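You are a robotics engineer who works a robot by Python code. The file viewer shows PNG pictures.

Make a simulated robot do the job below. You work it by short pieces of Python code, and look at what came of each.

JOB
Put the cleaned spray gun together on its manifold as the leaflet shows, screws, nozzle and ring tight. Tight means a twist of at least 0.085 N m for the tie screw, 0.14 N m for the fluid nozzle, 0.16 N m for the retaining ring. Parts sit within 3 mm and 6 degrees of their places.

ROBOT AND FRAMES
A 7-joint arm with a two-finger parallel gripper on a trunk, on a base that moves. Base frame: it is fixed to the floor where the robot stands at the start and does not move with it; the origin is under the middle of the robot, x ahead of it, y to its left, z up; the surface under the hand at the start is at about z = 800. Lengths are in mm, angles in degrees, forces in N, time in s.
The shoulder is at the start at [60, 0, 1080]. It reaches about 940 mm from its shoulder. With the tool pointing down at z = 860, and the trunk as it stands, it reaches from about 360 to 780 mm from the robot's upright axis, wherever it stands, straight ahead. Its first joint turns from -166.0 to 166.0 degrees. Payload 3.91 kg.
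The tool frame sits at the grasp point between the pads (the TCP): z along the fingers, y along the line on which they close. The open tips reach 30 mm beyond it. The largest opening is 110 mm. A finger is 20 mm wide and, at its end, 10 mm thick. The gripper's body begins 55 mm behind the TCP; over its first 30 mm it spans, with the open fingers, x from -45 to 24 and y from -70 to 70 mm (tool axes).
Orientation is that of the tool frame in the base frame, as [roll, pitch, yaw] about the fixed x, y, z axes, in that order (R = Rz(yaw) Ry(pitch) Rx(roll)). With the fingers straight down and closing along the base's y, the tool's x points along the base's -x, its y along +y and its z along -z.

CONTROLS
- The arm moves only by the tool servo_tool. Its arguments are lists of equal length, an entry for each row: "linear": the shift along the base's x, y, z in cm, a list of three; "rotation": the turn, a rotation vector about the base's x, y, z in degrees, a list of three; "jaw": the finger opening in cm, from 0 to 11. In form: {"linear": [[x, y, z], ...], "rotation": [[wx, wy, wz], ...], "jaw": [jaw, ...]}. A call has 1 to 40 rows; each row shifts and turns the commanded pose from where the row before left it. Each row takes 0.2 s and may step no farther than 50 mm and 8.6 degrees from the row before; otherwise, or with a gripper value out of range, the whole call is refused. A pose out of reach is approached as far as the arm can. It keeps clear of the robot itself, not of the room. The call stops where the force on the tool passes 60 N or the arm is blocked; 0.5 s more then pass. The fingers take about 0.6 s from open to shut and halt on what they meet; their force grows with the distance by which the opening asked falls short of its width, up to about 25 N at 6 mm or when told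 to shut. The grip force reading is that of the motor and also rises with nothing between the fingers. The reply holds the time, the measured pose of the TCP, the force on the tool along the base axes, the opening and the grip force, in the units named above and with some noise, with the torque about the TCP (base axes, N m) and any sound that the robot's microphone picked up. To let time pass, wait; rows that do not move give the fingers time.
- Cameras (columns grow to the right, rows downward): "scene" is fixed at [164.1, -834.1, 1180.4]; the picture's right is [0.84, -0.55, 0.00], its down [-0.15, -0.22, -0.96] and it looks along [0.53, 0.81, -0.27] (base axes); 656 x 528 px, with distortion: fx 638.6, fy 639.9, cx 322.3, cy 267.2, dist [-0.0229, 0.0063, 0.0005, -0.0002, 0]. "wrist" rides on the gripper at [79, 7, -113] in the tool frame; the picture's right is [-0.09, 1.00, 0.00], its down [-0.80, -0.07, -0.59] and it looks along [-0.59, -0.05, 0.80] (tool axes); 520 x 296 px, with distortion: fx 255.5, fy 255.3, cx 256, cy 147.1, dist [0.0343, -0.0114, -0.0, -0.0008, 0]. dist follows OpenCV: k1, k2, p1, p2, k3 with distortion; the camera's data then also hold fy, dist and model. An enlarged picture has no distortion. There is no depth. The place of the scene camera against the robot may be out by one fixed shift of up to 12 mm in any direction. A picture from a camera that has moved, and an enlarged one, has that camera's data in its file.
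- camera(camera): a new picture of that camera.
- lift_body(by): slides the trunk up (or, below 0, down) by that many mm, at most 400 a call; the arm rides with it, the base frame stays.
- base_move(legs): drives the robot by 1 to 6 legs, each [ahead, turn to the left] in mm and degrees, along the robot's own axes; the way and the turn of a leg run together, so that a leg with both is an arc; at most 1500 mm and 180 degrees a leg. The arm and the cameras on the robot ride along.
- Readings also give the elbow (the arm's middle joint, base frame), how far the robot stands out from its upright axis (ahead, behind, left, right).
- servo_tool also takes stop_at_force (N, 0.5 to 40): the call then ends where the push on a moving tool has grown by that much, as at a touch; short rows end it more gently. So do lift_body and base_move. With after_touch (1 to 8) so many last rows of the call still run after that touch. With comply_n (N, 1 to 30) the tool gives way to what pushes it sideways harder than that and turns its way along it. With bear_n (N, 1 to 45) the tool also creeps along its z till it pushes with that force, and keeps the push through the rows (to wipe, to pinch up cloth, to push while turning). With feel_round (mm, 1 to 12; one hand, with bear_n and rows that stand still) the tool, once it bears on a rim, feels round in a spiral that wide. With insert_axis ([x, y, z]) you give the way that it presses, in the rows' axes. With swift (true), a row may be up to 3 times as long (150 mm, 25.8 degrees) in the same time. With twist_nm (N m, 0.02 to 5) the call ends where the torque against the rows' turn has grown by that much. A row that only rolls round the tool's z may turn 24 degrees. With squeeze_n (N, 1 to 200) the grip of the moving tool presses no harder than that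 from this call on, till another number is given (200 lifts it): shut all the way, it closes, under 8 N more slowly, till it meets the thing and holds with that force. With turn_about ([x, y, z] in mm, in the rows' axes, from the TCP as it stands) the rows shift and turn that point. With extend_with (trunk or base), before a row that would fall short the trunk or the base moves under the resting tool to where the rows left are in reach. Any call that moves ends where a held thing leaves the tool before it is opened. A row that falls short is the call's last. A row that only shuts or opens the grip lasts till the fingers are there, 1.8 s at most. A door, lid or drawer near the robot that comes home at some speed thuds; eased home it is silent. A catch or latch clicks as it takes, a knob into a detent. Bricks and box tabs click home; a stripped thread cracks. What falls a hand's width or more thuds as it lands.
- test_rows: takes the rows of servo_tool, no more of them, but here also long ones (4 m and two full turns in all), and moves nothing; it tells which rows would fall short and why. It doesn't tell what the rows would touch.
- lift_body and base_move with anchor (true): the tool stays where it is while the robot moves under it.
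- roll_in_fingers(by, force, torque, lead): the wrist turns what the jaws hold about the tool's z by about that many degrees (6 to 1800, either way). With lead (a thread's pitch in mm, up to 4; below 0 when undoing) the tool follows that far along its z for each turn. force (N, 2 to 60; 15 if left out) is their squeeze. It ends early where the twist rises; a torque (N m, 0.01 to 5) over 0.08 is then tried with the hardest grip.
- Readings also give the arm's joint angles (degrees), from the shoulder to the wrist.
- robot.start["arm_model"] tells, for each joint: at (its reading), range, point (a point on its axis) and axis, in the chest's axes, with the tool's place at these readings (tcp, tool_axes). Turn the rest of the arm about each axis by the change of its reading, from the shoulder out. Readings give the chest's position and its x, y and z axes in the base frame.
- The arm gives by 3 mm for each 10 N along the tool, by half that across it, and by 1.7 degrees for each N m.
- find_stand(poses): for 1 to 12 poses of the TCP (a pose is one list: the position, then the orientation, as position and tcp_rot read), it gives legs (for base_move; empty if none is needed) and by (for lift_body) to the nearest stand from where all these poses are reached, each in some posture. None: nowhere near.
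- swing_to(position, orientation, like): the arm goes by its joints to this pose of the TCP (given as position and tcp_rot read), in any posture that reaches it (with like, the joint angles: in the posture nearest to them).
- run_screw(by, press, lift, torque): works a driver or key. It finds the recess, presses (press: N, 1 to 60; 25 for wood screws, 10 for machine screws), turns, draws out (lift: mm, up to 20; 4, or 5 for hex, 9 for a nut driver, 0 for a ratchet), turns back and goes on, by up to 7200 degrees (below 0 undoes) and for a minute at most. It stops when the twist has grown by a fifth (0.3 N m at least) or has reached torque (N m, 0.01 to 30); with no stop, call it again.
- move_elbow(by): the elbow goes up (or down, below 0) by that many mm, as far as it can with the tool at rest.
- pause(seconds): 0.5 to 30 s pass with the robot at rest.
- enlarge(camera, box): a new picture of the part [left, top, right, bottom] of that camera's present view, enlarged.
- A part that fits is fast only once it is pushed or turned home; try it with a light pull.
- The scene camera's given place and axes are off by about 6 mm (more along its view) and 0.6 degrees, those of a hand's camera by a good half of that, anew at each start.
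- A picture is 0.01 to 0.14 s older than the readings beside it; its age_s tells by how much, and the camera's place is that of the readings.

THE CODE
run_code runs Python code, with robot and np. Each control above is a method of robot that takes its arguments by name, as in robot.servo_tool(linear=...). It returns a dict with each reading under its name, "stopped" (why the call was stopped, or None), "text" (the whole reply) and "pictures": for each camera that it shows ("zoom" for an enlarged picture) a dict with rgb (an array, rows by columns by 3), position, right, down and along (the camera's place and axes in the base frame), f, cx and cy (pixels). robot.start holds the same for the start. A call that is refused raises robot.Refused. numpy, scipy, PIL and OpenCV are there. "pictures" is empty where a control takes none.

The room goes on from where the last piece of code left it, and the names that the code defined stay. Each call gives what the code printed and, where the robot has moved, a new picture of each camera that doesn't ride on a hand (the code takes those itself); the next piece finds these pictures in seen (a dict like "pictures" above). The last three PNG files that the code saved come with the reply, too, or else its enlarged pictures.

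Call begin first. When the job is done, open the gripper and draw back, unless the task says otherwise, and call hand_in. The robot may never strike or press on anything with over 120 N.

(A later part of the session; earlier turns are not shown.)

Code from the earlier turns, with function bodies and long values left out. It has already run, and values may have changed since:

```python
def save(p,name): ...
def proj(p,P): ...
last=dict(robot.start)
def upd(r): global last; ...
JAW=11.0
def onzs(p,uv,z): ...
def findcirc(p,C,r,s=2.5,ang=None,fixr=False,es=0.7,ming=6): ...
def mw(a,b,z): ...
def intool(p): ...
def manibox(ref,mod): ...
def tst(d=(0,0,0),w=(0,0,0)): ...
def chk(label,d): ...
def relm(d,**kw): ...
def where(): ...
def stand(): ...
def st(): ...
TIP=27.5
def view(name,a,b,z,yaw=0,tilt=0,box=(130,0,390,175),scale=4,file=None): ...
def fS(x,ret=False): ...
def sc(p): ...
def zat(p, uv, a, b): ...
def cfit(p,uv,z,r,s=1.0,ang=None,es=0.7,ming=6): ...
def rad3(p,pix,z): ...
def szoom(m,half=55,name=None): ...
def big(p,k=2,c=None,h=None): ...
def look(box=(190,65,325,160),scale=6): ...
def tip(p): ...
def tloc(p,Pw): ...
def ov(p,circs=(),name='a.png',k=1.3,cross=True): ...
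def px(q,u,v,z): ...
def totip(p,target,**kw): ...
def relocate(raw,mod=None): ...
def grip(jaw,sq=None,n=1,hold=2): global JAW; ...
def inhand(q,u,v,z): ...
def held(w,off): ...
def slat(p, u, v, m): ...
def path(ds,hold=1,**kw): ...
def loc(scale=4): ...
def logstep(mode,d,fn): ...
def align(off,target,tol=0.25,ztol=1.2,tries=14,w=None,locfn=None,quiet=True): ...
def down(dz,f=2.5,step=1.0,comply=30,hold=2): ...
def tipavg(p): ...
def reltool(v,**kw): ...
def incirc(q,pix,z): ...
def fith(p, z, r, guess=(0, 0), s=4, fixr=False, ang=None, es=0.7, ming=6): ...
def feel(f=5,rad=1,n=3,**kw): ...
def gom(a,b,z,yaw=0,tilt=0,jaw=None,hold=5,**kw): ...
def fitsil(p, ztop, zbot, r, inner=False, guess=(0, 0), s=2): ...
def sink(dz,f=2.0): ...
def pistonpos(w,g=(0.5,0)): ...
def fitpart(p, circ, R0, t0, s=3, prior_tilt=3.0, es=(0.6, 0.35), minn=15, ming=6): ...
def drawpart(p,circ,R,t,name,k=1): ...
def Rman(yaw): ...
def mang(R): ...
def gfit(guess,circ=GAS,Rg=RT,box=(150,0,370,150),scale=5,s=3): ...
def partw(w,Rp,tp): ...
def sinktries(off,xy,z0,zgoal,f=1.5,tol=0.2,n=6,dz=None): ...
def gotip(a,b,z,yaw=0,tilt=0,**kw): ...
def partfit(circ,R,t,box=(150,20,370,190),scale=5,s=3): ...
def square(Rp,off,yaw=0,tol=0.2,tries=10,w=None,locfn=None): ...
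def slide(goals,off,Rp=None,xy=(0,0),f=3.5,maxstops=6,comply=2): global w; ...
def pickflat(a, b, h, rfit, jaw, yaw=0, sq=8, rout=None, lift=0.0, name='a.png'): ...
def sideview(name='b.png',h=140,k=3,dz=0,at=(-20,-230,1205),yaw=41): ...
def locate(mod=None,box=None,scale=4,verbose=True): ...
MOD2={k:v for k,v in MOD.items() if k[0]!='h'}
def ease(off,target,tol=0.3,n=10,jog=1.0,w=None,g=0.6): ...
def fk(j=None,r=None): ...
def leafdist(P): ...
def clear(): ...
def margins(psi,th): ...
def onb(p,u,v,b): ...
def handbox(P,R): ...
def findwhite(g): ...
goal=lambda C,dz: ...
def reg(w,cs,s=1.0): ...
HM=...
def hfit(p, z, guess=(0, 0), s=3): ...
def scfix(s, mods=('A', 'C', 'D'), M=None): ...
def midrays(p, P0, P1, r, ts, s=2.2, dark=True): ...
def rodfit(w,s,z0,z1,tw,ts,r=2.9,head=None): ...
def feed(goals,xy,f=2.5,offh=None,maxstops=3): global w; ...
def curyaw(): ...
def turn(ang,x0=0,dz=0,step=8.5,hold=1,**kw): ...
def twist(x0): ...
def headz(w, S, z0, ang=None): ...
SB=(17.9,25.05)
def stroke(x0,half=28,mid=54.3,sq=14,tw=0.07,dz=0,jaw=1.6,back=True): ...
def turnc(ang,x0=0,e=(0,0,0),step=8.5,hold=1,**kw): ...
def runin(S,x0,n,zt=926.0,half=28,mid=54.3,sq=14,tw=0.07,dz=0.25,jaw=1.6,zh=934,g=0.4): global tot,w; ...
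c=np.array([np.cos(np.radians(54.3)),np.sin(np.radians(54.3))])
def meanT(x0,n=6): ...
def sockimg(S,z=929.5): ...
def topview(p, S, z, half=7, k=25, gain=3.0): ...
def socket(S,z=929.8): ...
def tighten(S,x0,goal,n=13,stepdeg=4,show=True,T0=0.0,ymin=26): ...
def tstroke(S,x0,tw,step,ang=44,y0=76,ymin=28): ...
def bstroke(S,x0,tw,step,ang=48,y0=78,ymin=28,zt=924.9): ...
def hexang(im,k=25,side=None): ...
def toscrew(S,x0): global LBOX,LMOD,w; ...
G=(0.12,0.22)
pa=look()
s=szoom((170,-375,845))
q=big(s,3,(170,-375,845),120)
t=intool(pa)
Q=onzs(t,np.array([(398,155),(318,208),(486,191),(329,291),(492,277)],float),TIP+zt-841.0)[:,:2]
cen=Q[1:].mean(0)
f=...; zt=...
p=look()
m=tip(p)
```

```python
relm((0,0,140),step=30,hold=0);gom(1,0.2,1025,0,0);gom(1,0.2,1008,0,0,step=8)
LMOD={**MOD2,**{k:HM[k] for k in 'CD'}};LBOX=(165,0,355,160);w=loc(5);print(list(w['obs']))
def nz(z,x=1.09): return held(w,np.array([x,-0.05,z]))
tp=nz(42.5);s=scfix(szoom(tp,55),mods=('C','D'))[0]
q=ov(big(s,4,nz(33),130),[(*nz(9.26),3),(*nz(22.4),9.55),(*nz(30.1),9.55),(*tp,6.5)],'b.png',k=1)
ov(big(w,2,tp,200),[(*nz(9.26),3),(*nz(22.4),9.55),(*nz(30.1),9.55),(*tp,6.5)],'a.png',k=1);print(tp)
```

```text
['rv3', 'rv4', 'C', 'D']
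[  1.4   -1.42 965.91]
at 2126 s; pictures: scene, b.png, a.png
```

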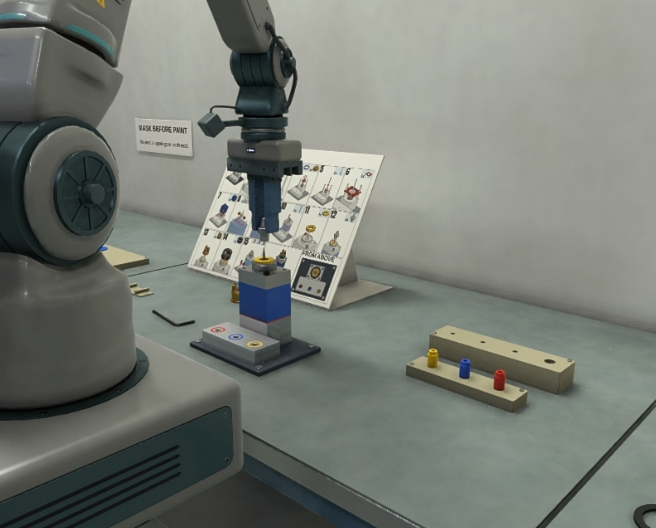

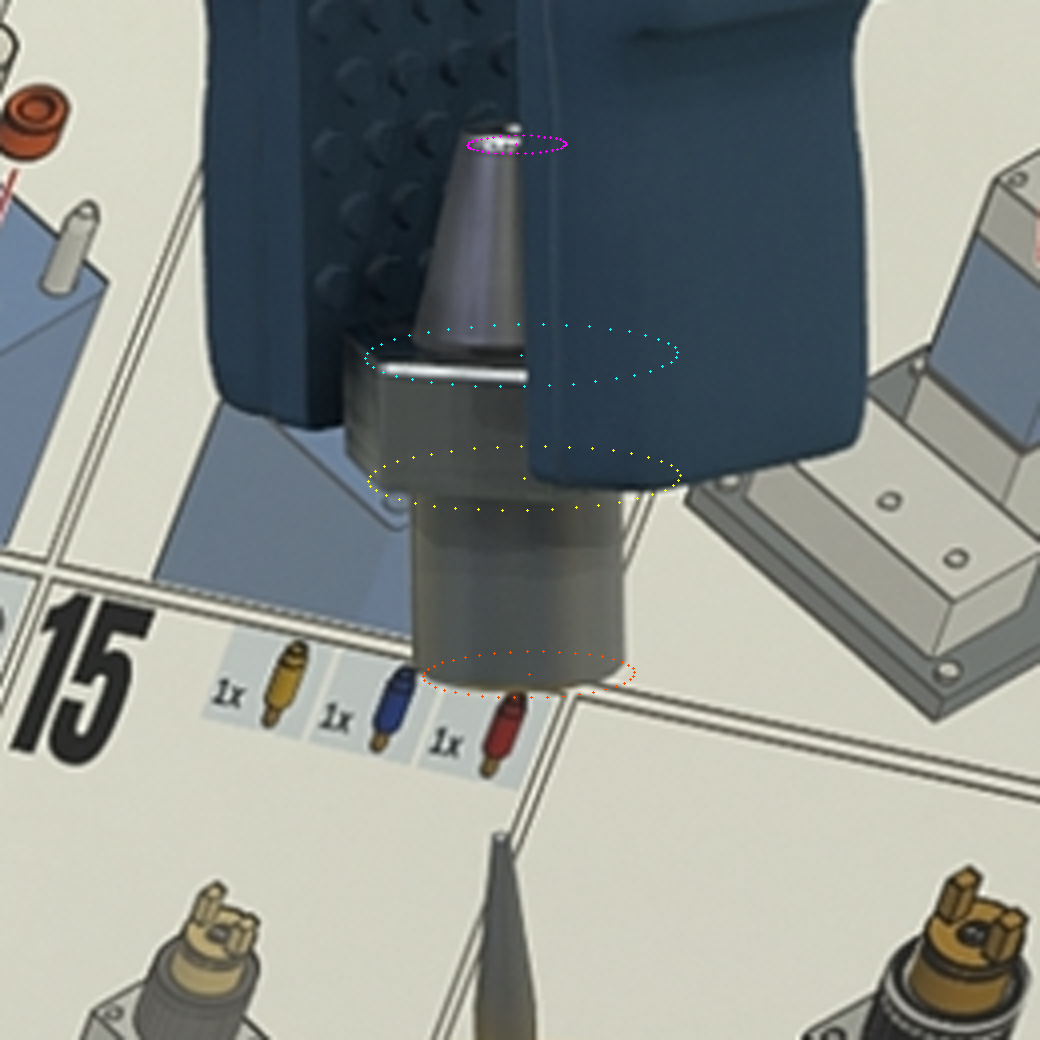

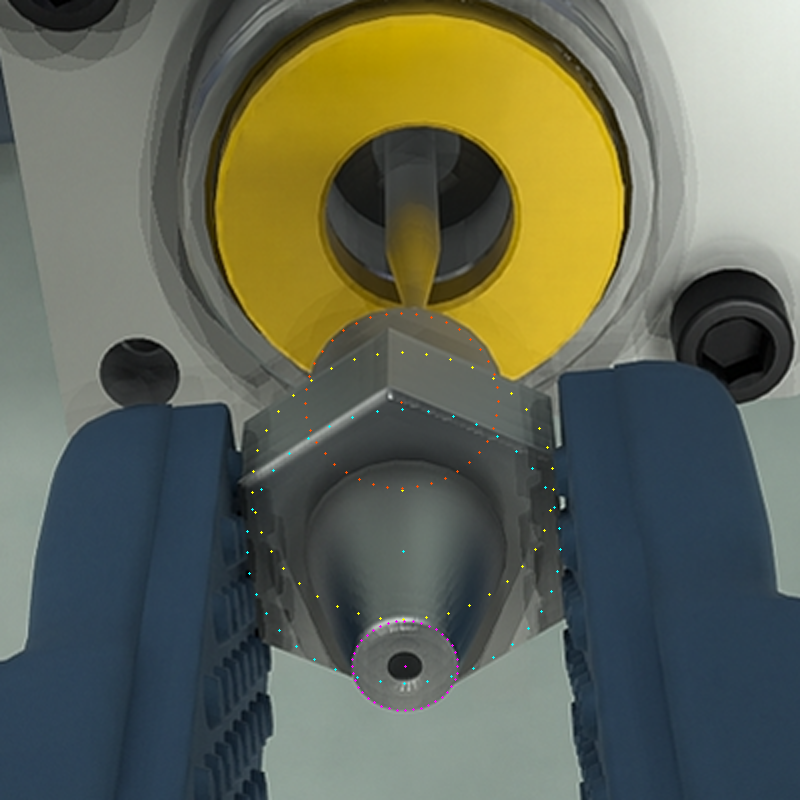

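```python
off=np.array([1.75,0.0,41.85])
def align2(off,target,tol,ztol=0.9,tries=40):
    w=align(off,target,tol=tol,ztol=ztol,tries=tries);e=np.array(target)-held(w,off)
    assert np.hypot(*e[:2])<tol+0.05,'not aligned'
    return w
w=align2(off,(*G,958),0.35)
r=sink(held(w,off)[2]-940.5,1.5);w=loc();print(held(w,off),list(w['obs']));st()
tp=held(w,off);s=scfix(szoom(tp,55),mods=('C','D'))[0];ov(big(s,4,tp,120),[(*tp,6.5)],'b.png',k=1)
```

```text
aligned after 3 err [0.1  0.1  0.03] feat 3
[ -0.19   0.63 940.99] ['rv3', 'rv4', 'C']
t 2130.2 m [  0.47   1.09 983.  ] ypr [0.36 0.4  0.1 ] F [0.1, -0.3, -0.1]  T [-0.01, 0.02, 0.01] w 18.5 g 14.9
at 2130 s; pictures: scene, b.png
```

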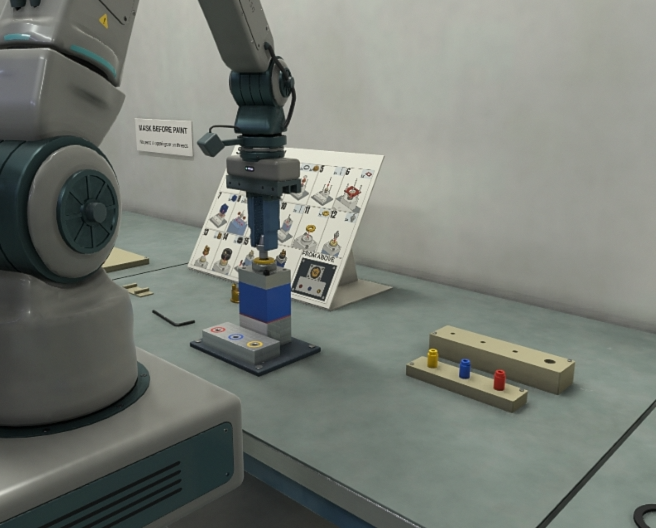

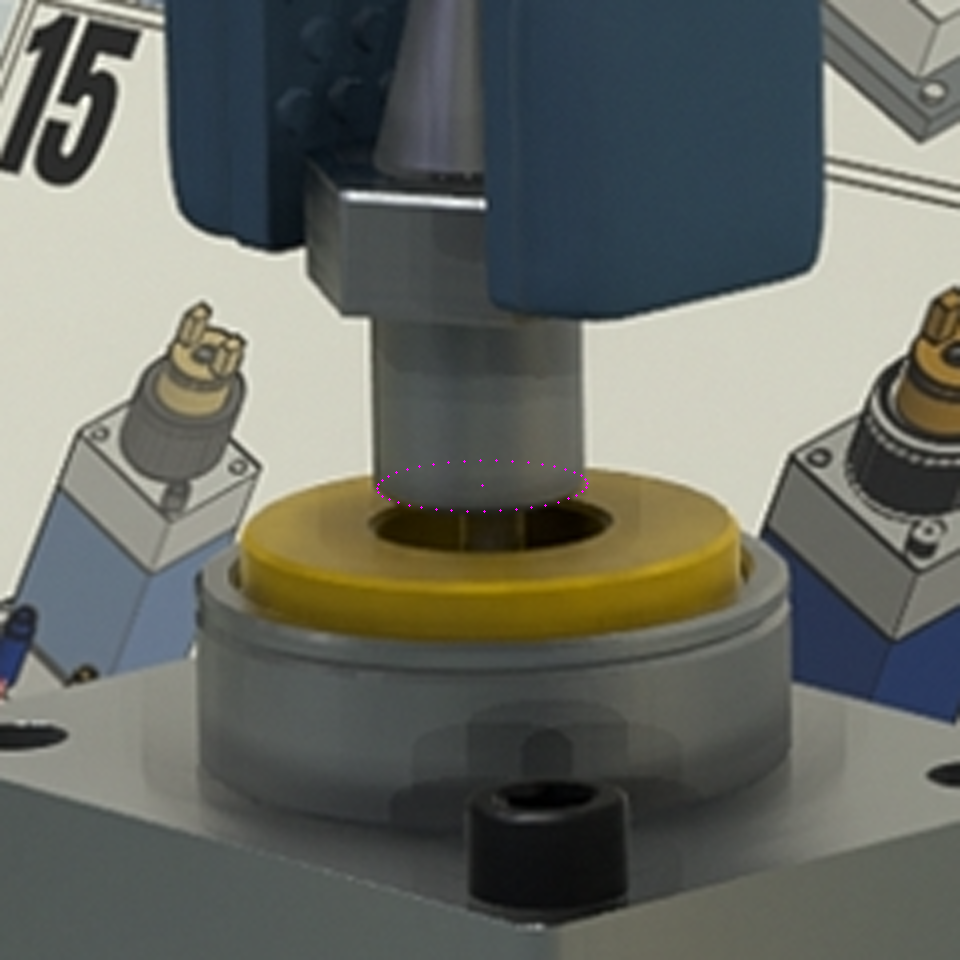

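```python
off=np.array([1.9,0.08,41.85])
w=align2(off,(*G,940.3),0.3)
r=sink(held(w,off)[2]-926,2.0);upd(robot.pause(seconds=0.5));w=loc();print(held(w,off),list(w['obs']));st()
tp=held(w,off);s=scfix(szoom((0,0,940),55),mods=('C','D'))[0];save(big(s,4,(0,0,943),120),'b.png');save(w,'a.png')
```

```text
aligned after 4 err [-0.11  0.19 -0.69] feat 3
STOPPED the force on the tool changed by as much as was asked; the commanded pose is now
[  0.63   0.65 933.59] ['rv3', 'rv4', 'C']
t 2135.8 m [  2.31   1.46 976.4 ] ypr [0.36 0.4  0.1 ] F [0.5, 0.4, 0.8] [0.05, 0.01, 0.84] T [-0.02, -0.02, -0.02] w 18.5 g 14.6
at 2136 s; pictures: scene, b.png, a.png
```

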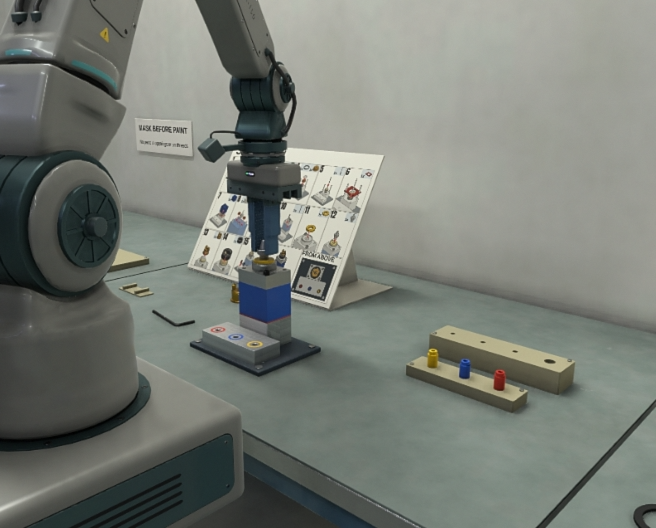

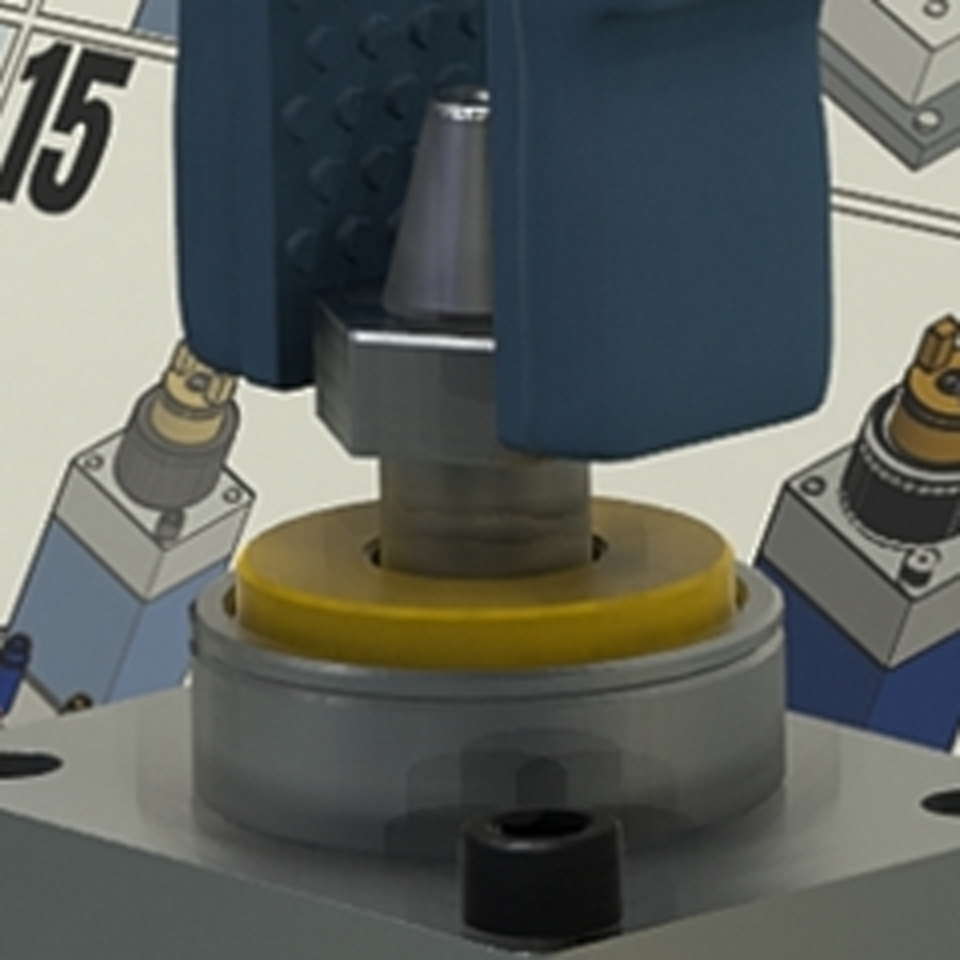

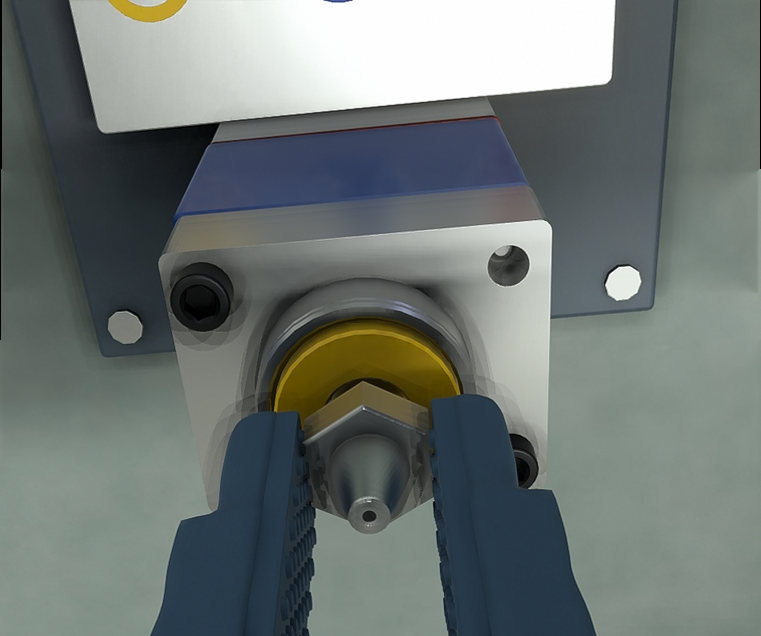

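```python
m=held(w,off);e=np.array(G)-m[:2];path([(e[0],e[1],0)],hold=3,stop_at_force=3);w=loc();print(held(w,off),last.get('mean force'))
LBOX=(150,0,370,170)
for k in range(3):
    r=turnc(-40,1.8,step=5,hold=1,bear_n=3,twist_nm=0.08);w=loc();print(curyaw(),held(w,off),last['force'],last['ft_torque'],last['width'],r['stopped'],r.get('sound',''),list(w['obs']))
    if r['stopped']: break
s=scfix(szoom((0,0,940),55),mods=('C','D'))[0];save(big(s,4,(0,0,943),120),'b.png');save(w,'a.png')
```

```text
[ -0.13   0.08 933.51] [0.03, 0.05, -0.23]
-39.841459045998334 [  0.07   0.33 929.8 ] [1.2, 1.5, 3.0] [-0.02, 0.01, 0.01] 18.5 None  ['yo', 'bo', 'yi', 'bi', 'rv1', 'rv4', 'C', 'D']
-79.54145904599835 [  0.13   0.37 929.84] [1.7, 1.8, 3.2] [-0.01, 0.0, 0.04] 18.5 None  ['yo', 'bo', 'ro', 'yi', 'bi', 'ri', 'C']
-119.44145904599836 [  0.22   0.33 929.59] [1.9, 2.6, 4.0] [0.03, 0.01, -0.02] 18.5 None  ['ro', 'ri', 'rv2', 'rv3', 'C', 'D']
at 2143 s; pictures: scene, b.png, a.png
```

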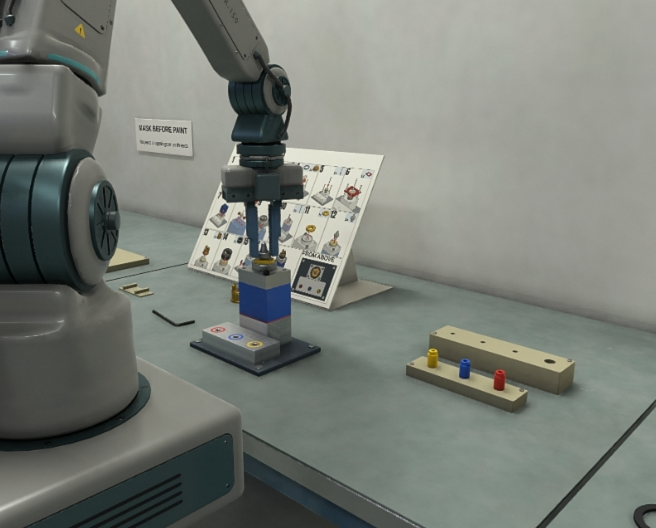

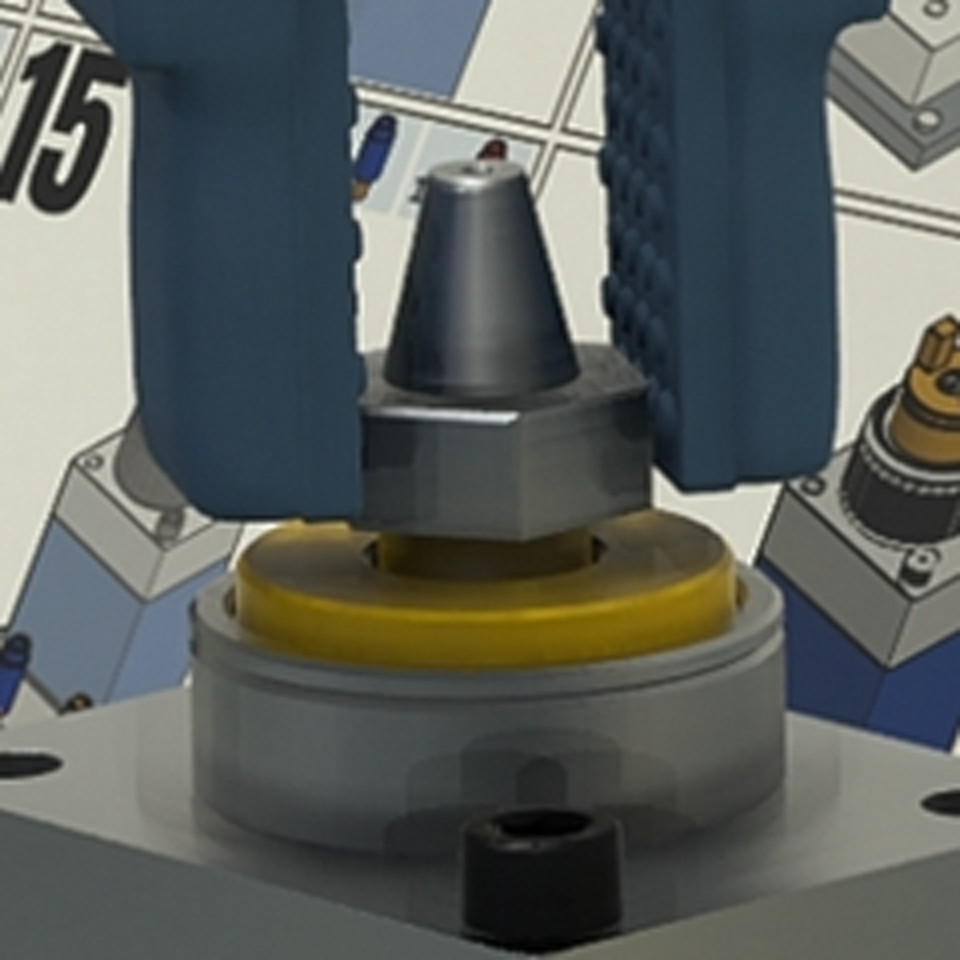

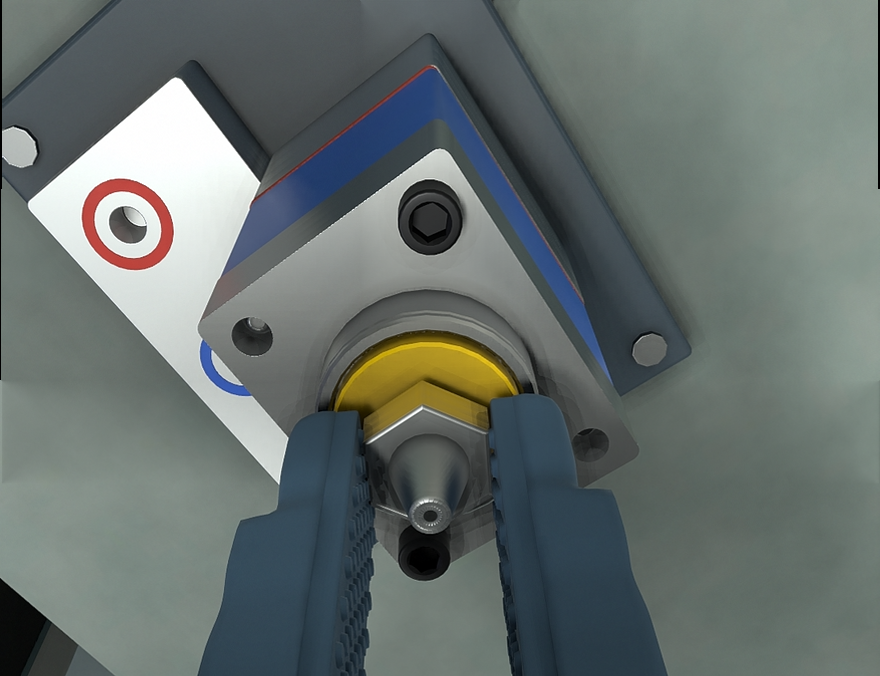

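```python
def noztop(w,z0):
    o=findcirc(w,mw(*G,z0),0.99,2.5,fixr=True)
    return None if o is None else zat(w,proj(w,o['C']),*G)
print('top',noztop(w,962.8),last['joint angles'],last['elbow']);clear()
ynoz=curyaw();grip(3.0,hold=1)
turnc(120,1.8,step=8.5,hold=0,stop_at_force=4);turnc(60,1.8,step=8.5,hold=2,stop_at_force=4)
o=np.array([0,0,TIP]);w=align(o,(*G,943.3),tol=0.4,ztol=0.8,tries=10);print(curyaw(),ynoz,'top',noztop(w,962.8),last['joint angles'],last['elbow'])
def nstroke(ang,tw=0.08,bear=2.5,step=8.5):
    global w
    grip(0,sq=15,hold=1);y0=curyaw();wd=last['width']
    r=turnc(-ang,0,step=step,hold=1,bear_n=bear,twist_nm=tw);y1=curyaw();F=last['force'];T=last['ft_torque'];w=loc()
    print('turned %.0f'%((y0-y1)%360),'w',wd,last['width'],'F',F,'T',T,held(w,o),'top',noztop(w,tip(w)[2]+19),r['stopped'],r.get('sound',''));return r
r=nstroke(180)
s=scfix(szoom((0,0,940),55),mods=('C','D'))[0];save(big(s,4,(0,0,943),120),'b.png')
```

```text
top (np.float64(963.12), -0.11) [-44.3, 23.2, -25.2, 116.9, 13.7, 42.6, 130.3] [354.7, -126.3, 1408.8]
fore axis 350 wrist axis 253 hand 219 | hand max a 78 max b 101 min z 1028 wrist [  -2.3     0.83 1177.29] elbow [-261.06  -55.81 1409.16] [-44.3, 23.2, -25.2, 116.9, 13.7, 42.6, 130.3]
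aligned after 1 err [0.27 0.12 0.18] feat 7
60.25854095400163 -119.44145904599836 top (np.float64(962.88), 0.01) [-10.0, 22.2, 15.6, 116.8, -8.6, 41.9, -29.4] [405.7, -193.2, 1412.2]
turned 180 w 18.6 18.6 F [2.7, 2.2, 0.6] T [0.06, -0.01, 0.02] [ -0.02   0.31 942.39] top (np.float64(962.58), -0.11) None
at 2157 s; pictures: scene, b.png
```

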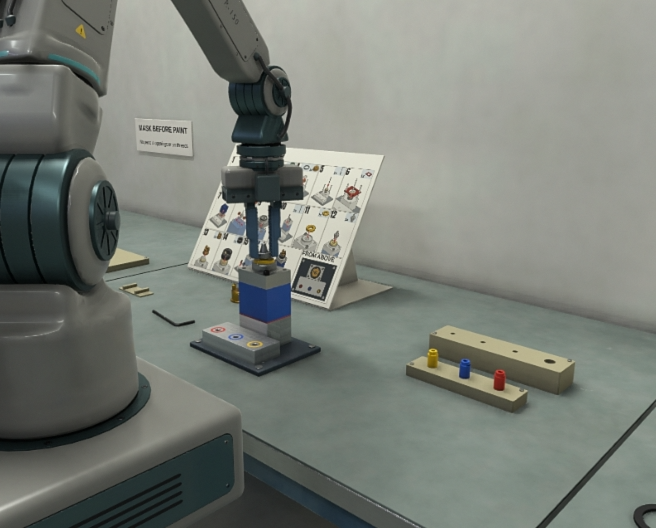

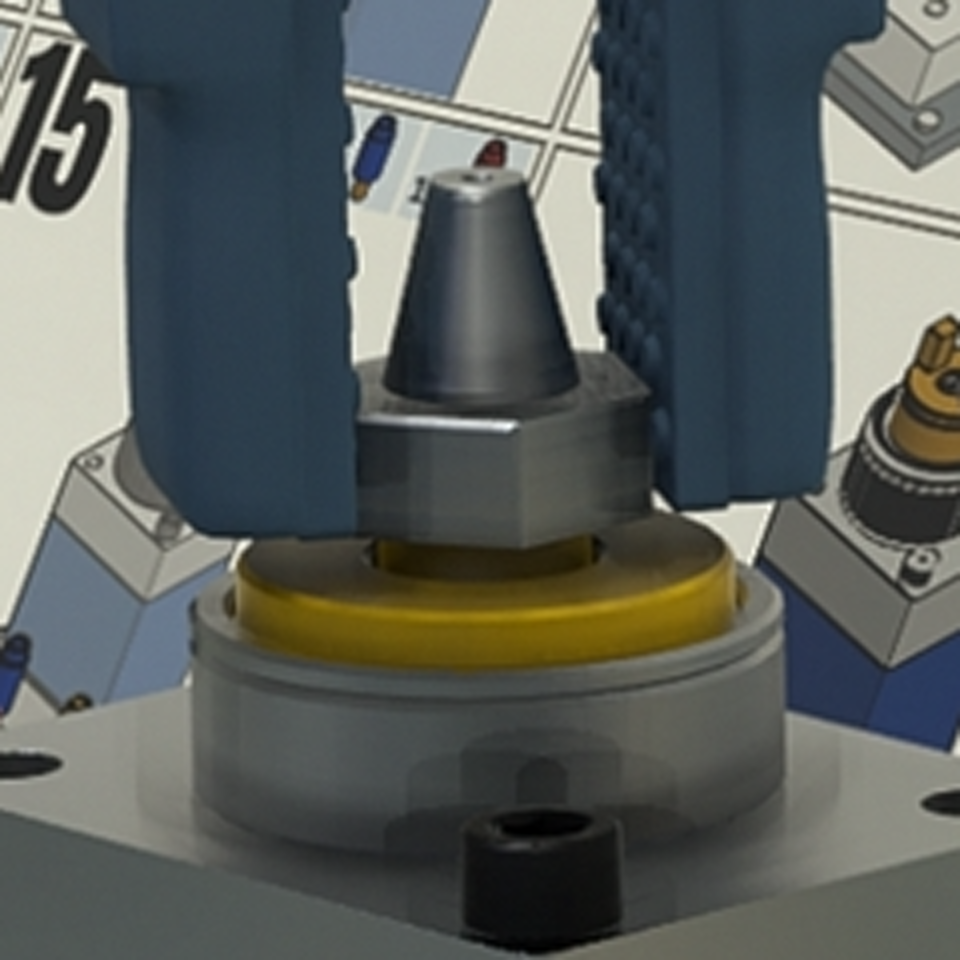

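```python
ntop=962.55
def nback(ang):
    global w
    grip(3.0,hold=1);r=turnc(ang,0,(0,0,0.5),step=8.5,hold=2,stop_at_force=4)
    assert not r['stopped']
    w=align(o,(*G,max(ntop-19.2,940.2)),tol=0.5,ztol=0.8,tries=8)
for k in range(9):
    nback(240 if k==0 else 180)
    r=nstroke(180);t=noztop(w,ntop-0.5);ntop=t[0] if t else ntop-0.5
    if r['stopped']: break
st();s=scfix(szoom((0,0,940),55),mods=('C','D'))[0];save(big(s,4,(0,0,943),120),'b.png')
```

```text
aligned after 1 err [0.41 0.11 0.21] feat 8
turned 180 w 18.4 18.4 F [2.0, 1.4, 2.8] T [0.02, 0.02, 0.02] [  0.05   0.11 942.13] top (np.float64(961.88), -0.06) None 
aligned after 8 err [0.58 0.97 0.43] feat 8
turned 180 w 18.5 18.5 F [-0.9, 3.7, 3.6] T [0.0, 0.0, 0.01] [ -0.2    0.55 941.34] top (np.float64(961.41), -0.04) None 
aligned after 1 err [ 0.03 -0.03  0.71] feat 8
turned 180 w 18.6 18.6 F [-0.3, -0.6, 2.3] T [-0.06, 0.05, 0.02] [  0.11   0.04 940.62] top (np.float64(960.9), -0.04) None 
aligned after 1 err [ 0.29 -0.09 -0.26] feat 8
turned 180 w 18.4 18.4 F [-0.6, 0.1, 3.4] T [-0.03, -0.01, 0.0] [  0.2   -0.13 941.04] top (np.float64(960.42), -0.05) None 
aligned after 2 err [-0.3   0.31 -0.56] feat 8
turned 180 w 18.3 18.3 F [-2.5, 1.6, 1.7] T [-0.01, -0.01, 0.0] [ -0.09   0.39 940.77] top (np.float64(959.91), -0.05) None 
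aligned after 0 err [-0.17  0.26  0.65] feat 8
turned 180 w 18.6 18.6 F [-3.4, 1.2, 0.0] T [-0.04, 0.03, 0.04] [ -0.1    0.37 939.24] top (np.float64(959.43), -0.06) None 
aligned after 3 err [ 0.2  -0.09  0.47] feat 8
turned 1 w 18.7 18.7 F [0.5, 0.1, 0.7] T [0.02, -0.02, -0.02] [ -0.03   0.62 939.6 ] top (np.float64(961.81), -1.38) stopped in row 2: the torque grew by the amount asked; the commanded pose is now the measured one 
t 2253.0 m [ -0.87   0.69 967.8 ] ypr [119.16   0.1   -0.1 ] F [0.5, 0.1, 0.7]  T [0.02, -0.02, -0.02] w 18.7 g 13.0 stopped in row 2: the torque grew by the amount asked; the commanded pose is now the measured one
at 2253 s; pictures: scene, b.png
```

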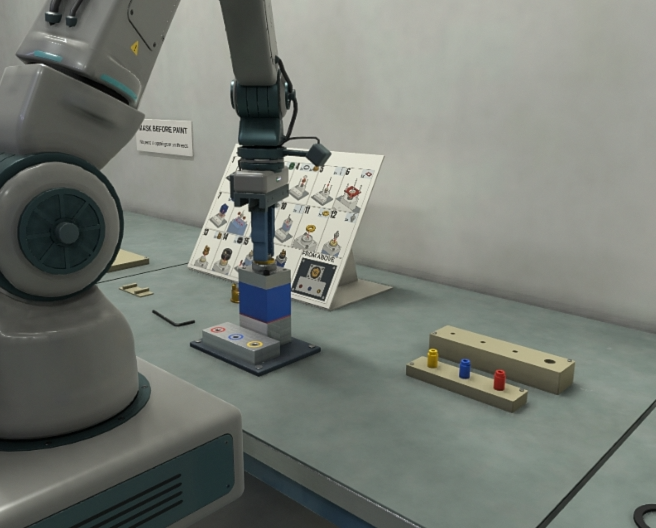

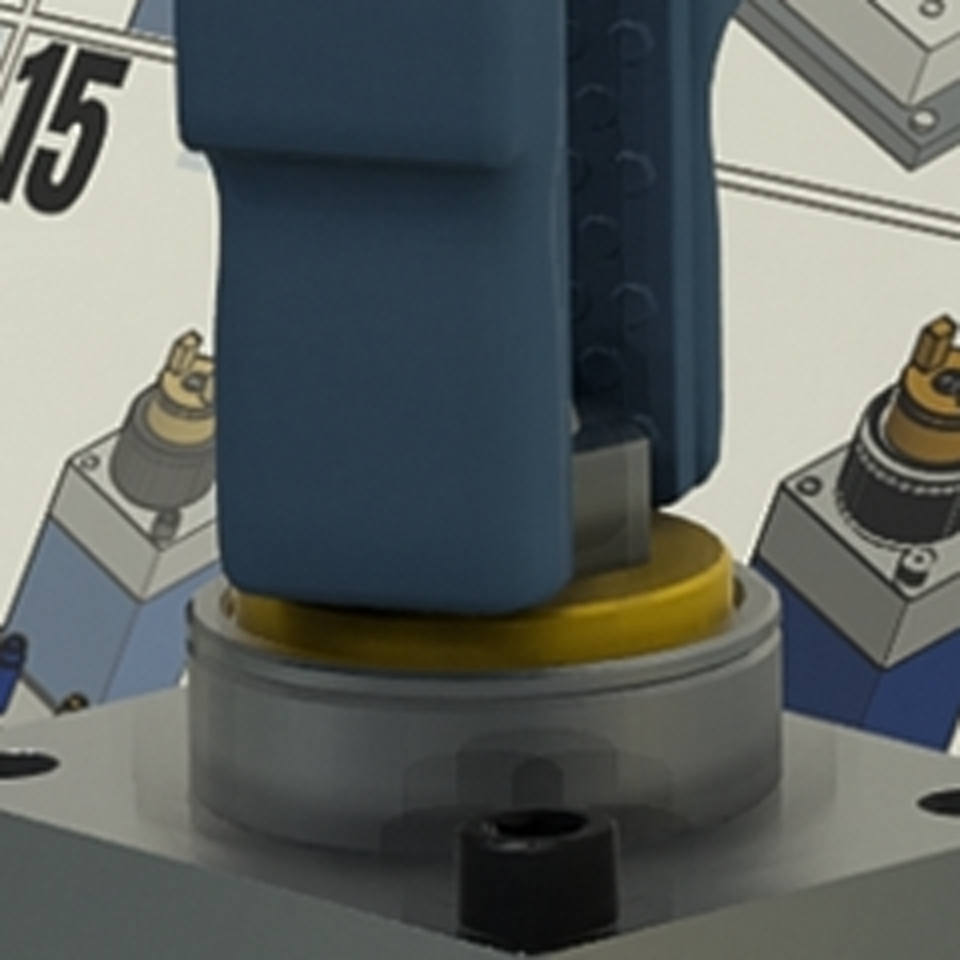

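```python
grip(0,sq=200,hold=1);Tb,F=meanT(0,6);print('base %.3f'%Tb,F,last['width'],curyaw())
for goal in (0.10,0.14,0.17):
    y0=curyaw();r=turnc(-40,0,step=1.2,hold=0,twist_nm=max(0.04,goal-Tb));Te=last['ft_torque'][2];Tb,F=meanT(0,6)
    print('goal',goal,'turned %.1f yaw %.1f Tend %.2f rest %.3f'%(y0-curyaw(),curyaw(),Te,Tb),F,last['width'],'STOP' if r['stopped'] else '-',r.get('sound',''))
    if not r['stopped']: break
save(look((217,85,303,148)),'a.png')
```

```text
base -0.010 [-0.2  -0.29  0.29] 18.3 119.1585409540017
goal 0.1 turned 22.9 yaw 96.3 Tend -0.05 rest -0.015 [ 0.38 -0.5   0.4 ] 18.3 STOP 
goal 0.14 turned 16.4 yaw 79.9 Tend -0.07 rest -0.042 [ 0.1  -0.67  0.21] 18.3 STOP 
goal 0.17 turned 14.6 yaw 65.3 Tend -0.14 rest -0.062 [ 0.09 -0.58  0.37] 18.3 STOP
at 2280 s; pictures: scene, a.png
```

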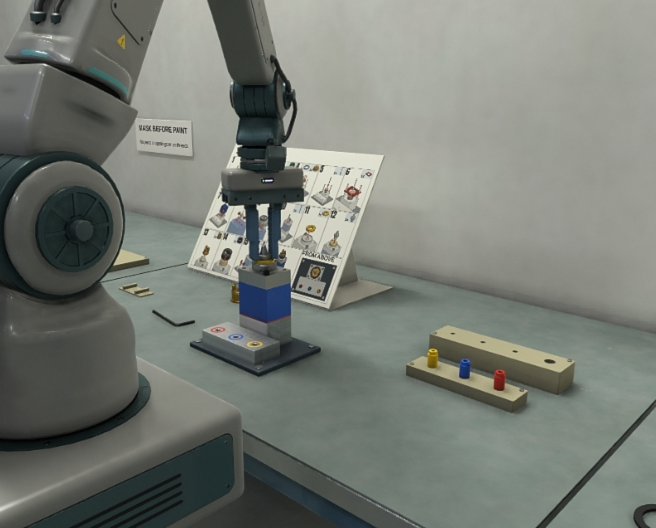

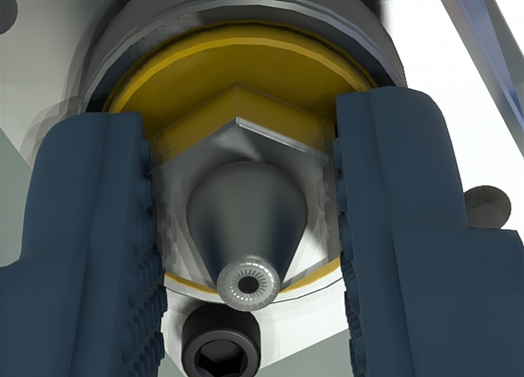

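```python
for k in range(3):
    y0=curyaw();r=turnc(-4.5,0,step=1.5,hold=0,twist_nm=0.33);Te=[last['ft_torque'][2]]
    for i in range(3): upd(robot.servo_tool(linear=[[0,0,0]],rotation=[[0,0,0]],jaw=[JAW]));Te.append(last['ft_torque'][2])
    print('turned %.1f yaw %.1f'%(y0-curyaw(),curyaw()),Te,last['width'],'STOP' if r['stopped'] else '-',r.get('sound',''))
    if r['stopped']: break
save(look((217,85,303,148)),'a.png')
```

```text
turned 4.3 yaw 61.0 [0.19, 0.12, 0.09, 0.07] 18.3 - 
turned 4.4 yaw 56.6 [0.24, 0.16, 0.06, 0.1] 18.3 - 
turned 4.8 yaw 51.8 [0.08, 0.06, 0.06, 0.05] 18.3 -
at 2287 s; pictures: scene, a.png
```

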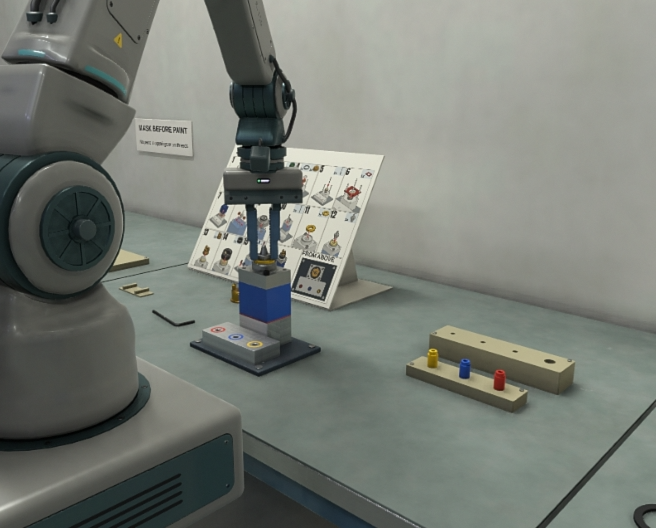

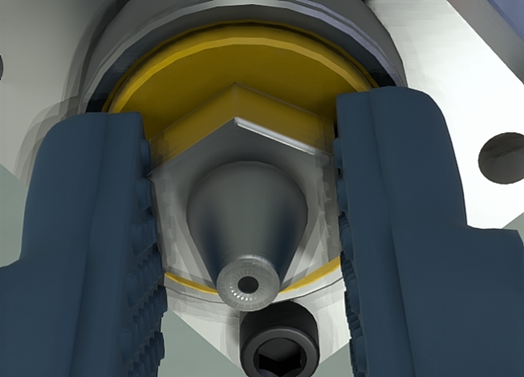

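```python
print(list(last.keys()))
Tb,F=meanT(0,5);y0=curyaw();r=turnc(-4,0,step=1.0,hold=0,twist_nm=0.15);print('base %.3f turned %.1f'%(Tb,y0-curyaw()));print(r['text'])
```

```text
['stopped', 'text', 'clock', 'position', 'tcp_rot', 'force', 'mean force', 'ft_torque', 'width', 'gripper_force', 'joint angles', 'elbow', "joints allow a turn about the tool's z of", 'trunk travel left (down, up)', 'robot x, y, heading', 'stands out', 'chest position', 'chest axes', 'pictures']
base 0.044 turned 0.5
clock: 2289.3
position: [596.8, -11.0, 966.8]
tcp_rot: [179.9, 0.1, -115.0]
force: [-0.2, -1.1, -0.2]
ft_torque: [0.03, 0.05, -0.11]
width: 18.3
gripper_force: 25.2
joint angles: [-10.9, 22.7, 14.7, 116.7, -8.3, 41.5, -20.6]
elbow: [410.5, -190.1, 1411.7]
joints allow a turn about the tool's z of: [260.0, -200.0]
trunk travel left (down, up): [-518.0, 92.0]
robot x, y, heading: [189.0, -288.6, 13.9]
stands out: [521.0, 251.0, 258.0, 258.0]
chest position: [188.9, -288.4, 1073.4]
chest axes: [[0.9714, 0.2373, 0.0], [-0.2373, 0.9714, -0.0001], [0.0, 0.0001, 1.0]]
stopped in row 2: the torque grew by the amount asked; the commanded pose is now the measured one
at 2289 s; pictures: scene
```

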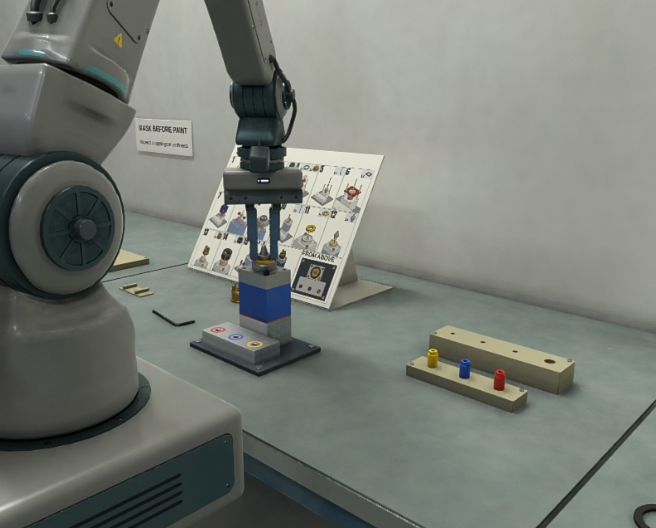

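```python
KNOWN={'stopped','text','clock','position','tcp_rot','force','mean force','ft_torque','width','gripper_force','joint angles','elbow',"joints allow a turn about the tool's z of",'trunk travel left (down, up)','robot x, y, heading','stands out','chest position','chest axes','pictures'}
def upd(r):
    global last
    if 'position' in r: last=r
    for k in r:
        if k not in KNOWN: print('   >>',k,r[k])
    for l in r['text'].split('\n'):
        if any(t in l.lower() for t in('sound','click','crack','thud','heard')): print('   >> text:',l)
    return r
turnc(-1.5,0,step=0.75,hold=0);print(last['ft_torque']);grip(3.0,hold=1)
relm((0,0,45),step=15,hold=1)
t=np.array(SB)+3.5*c;gom(*t,1005,54.3,0,jaw=1.6,step=20,hold=3)
LMOD={**MOD2,**{k:HM[k] for k in 'CD'}};LBOX=(170,0,370,165)
o=np.array([3.5,0,TIP]);w=loc();print(held(w,o),list(w['obs']))
e=np.array([*SB,942])-held(w,o);relm((e[0],e[1],0),hold=1);relm((0,0,e[2]),step=6,hold=3,stop_at_force=3);w=align(o,(*SB,941),tol=0.6,ztol=1.5,tries=5)
sink(held(w,o)[2]-925.4,2.5);w=loc();print(held(w,o),list(w['obs']))
turn(5,3.5,stop_at_force=3);im=socket(SB);ims=[im]
for k in range(3):
    im,s_=bstroke(SB,3.5,0.135,3,ang=40,y0=59,ymin=23.5,zt=925.1);ims.append(im)
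    if s_ and k>0: break
save(np.hstack(ims),'a.png')
```

```text
[-0.05, 0.06, 0.11]
[ 18.13  24.19 975.16] ['ro', 'ri', 'rv2', 'rv4', 'C', 'D']
aligned after 1 err [0.11 0.56 0.88] feat 5
[ 18.12  25.12 925.43] ['ro', 'ri', 'C', 'D']
aligned after 4 err [-0.65  0.75  0.91] feat 4
base -0.004 [-2.77  0.45  0.33] tw 0.135 step 3 turned 35.3 Tend 0.10 w 8.6 8.8 -  | hex 42.0
aligned after 4 err [ 0.31  0.19 -0.63] feat 4
   >> stopped in row 7 the torque grew by the amount asked; the commanded pose is now the measured one
base -0.014 [ 2.56 -1.58  0.34] tw 0.135 step 3 turned 17.4 Tend 0.01 w 8.3 7.9 STOP  | hex 6.0
at 2324 s; pictures: scene, a.png
```

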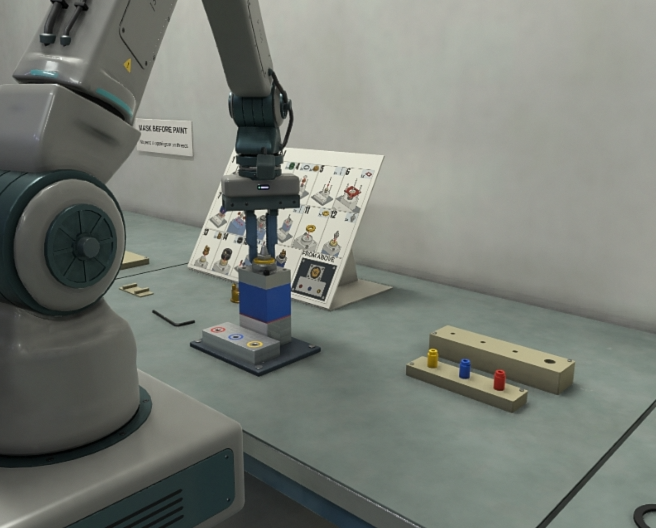

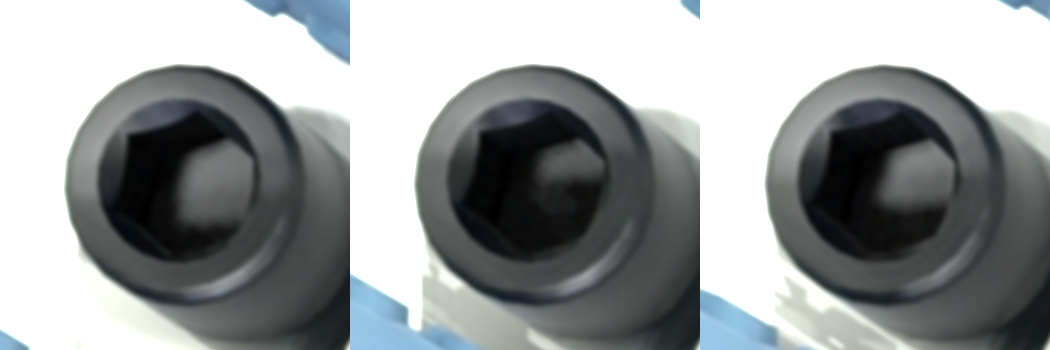

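```python
KNOWN|={k for k in last if k.startswith('stopped')};KNOWN|={'stopped in row %d'%i for i in range(50)}
turn(54.3-curyaw(),3.5,stop_at_force=4);upd(robot.lift_body(by=45));relm((0,0,30),step=15,hold=0)
gom(60,200,1030,0,0,jaw=5.0,hold=0);gom(70,200,930,0,0);clear()
pa=look((200,70,330,180),6);save(pa,'a.png');print(tipavg(pa))
save(big(szoom((118,204,815)),3,(118,204,820),140),'b.png')
```

```text
fore axis 262 wrist axis 165 hand 152 | hand max a 116 max b 269 min z 983 wrist [  71.79  197.76 1132.85] elbow [-152.08    9.5  1328.78] [-35.5, 47.8, 3.9, 82.3, -3.4, 50.1, 40.3]
[ 70.6  198.46 900.18]
at 2330 s; pictures: scene, a.png, b.png
```

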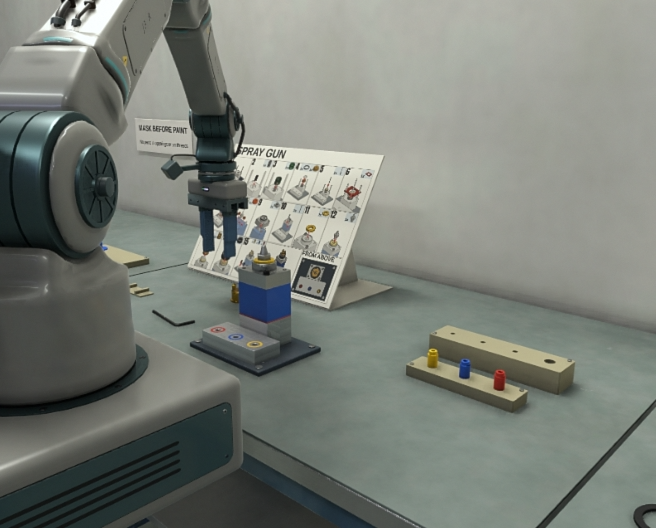

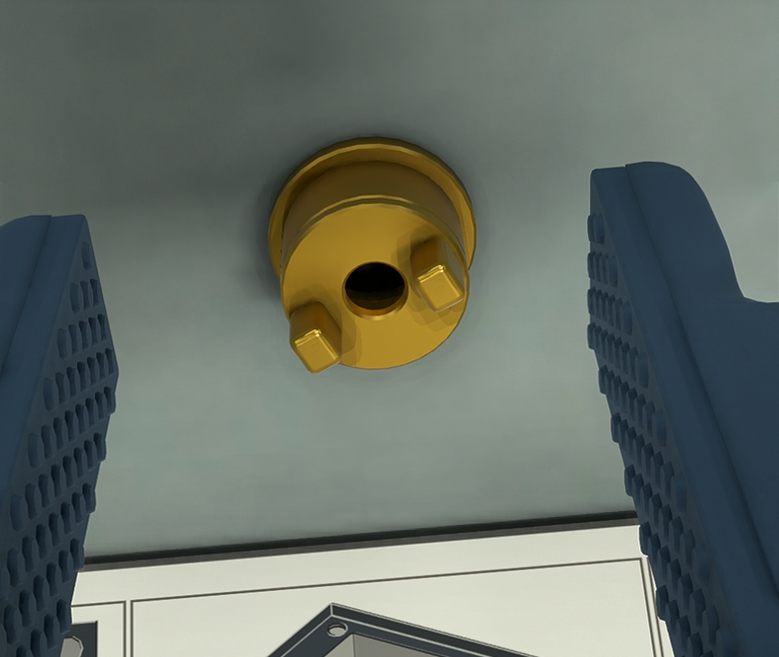

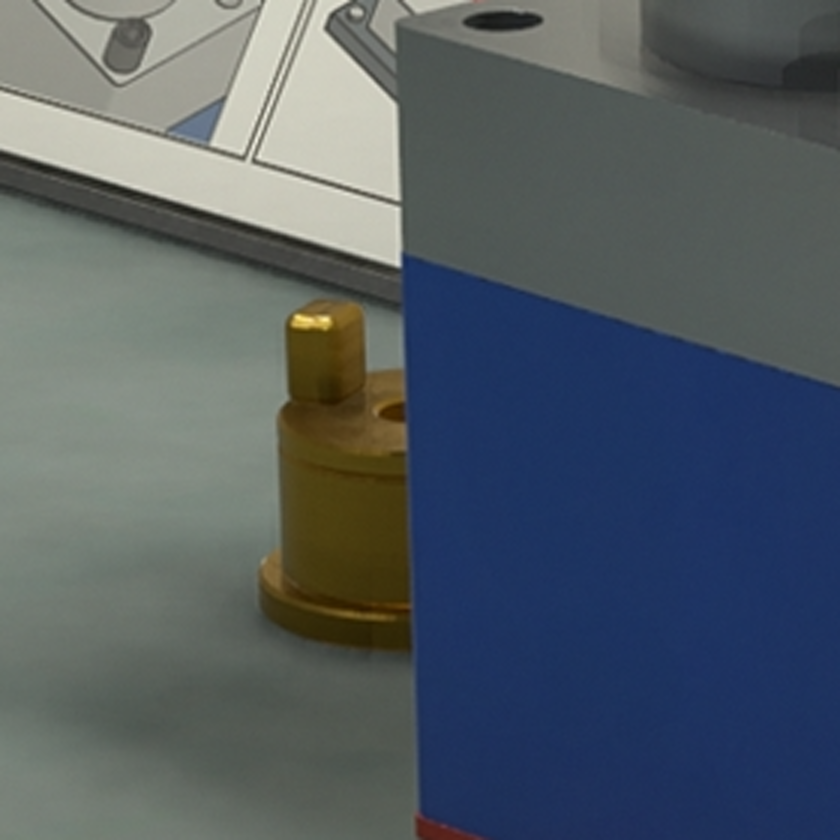

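```python
gom(100,195,905,25,0);pb=look((190,50,330,170),6);save(pb,'a.png');clear()
gom(95,235,905,-45,0);pc=look((190,50,330,170),6);save(pc,'b.png');clear()
```

```text
fore axis 228 wrist axis 129 hand 94 | hand max a 169 max b 278 min z 959 wrist [  97.86  194.77 1108.98] elbow [-123.85    0.53 1301.49] [-30.7, 52.8, 9.3, 77.2, -9.6, 50.6, 17.6]
fore axis 227 wrist axis 130 hand 86 | hand max a 178 max b 332 min z 960 wrist [  98.53  235.09 1110.06] elbow [-150.65   55.11 1281.68] [-42.9, 56.2, -6.9, 69.5, 7.0, 54.9, 79.9]
at 2335 s; pictures: scene, a.png, b.png
```

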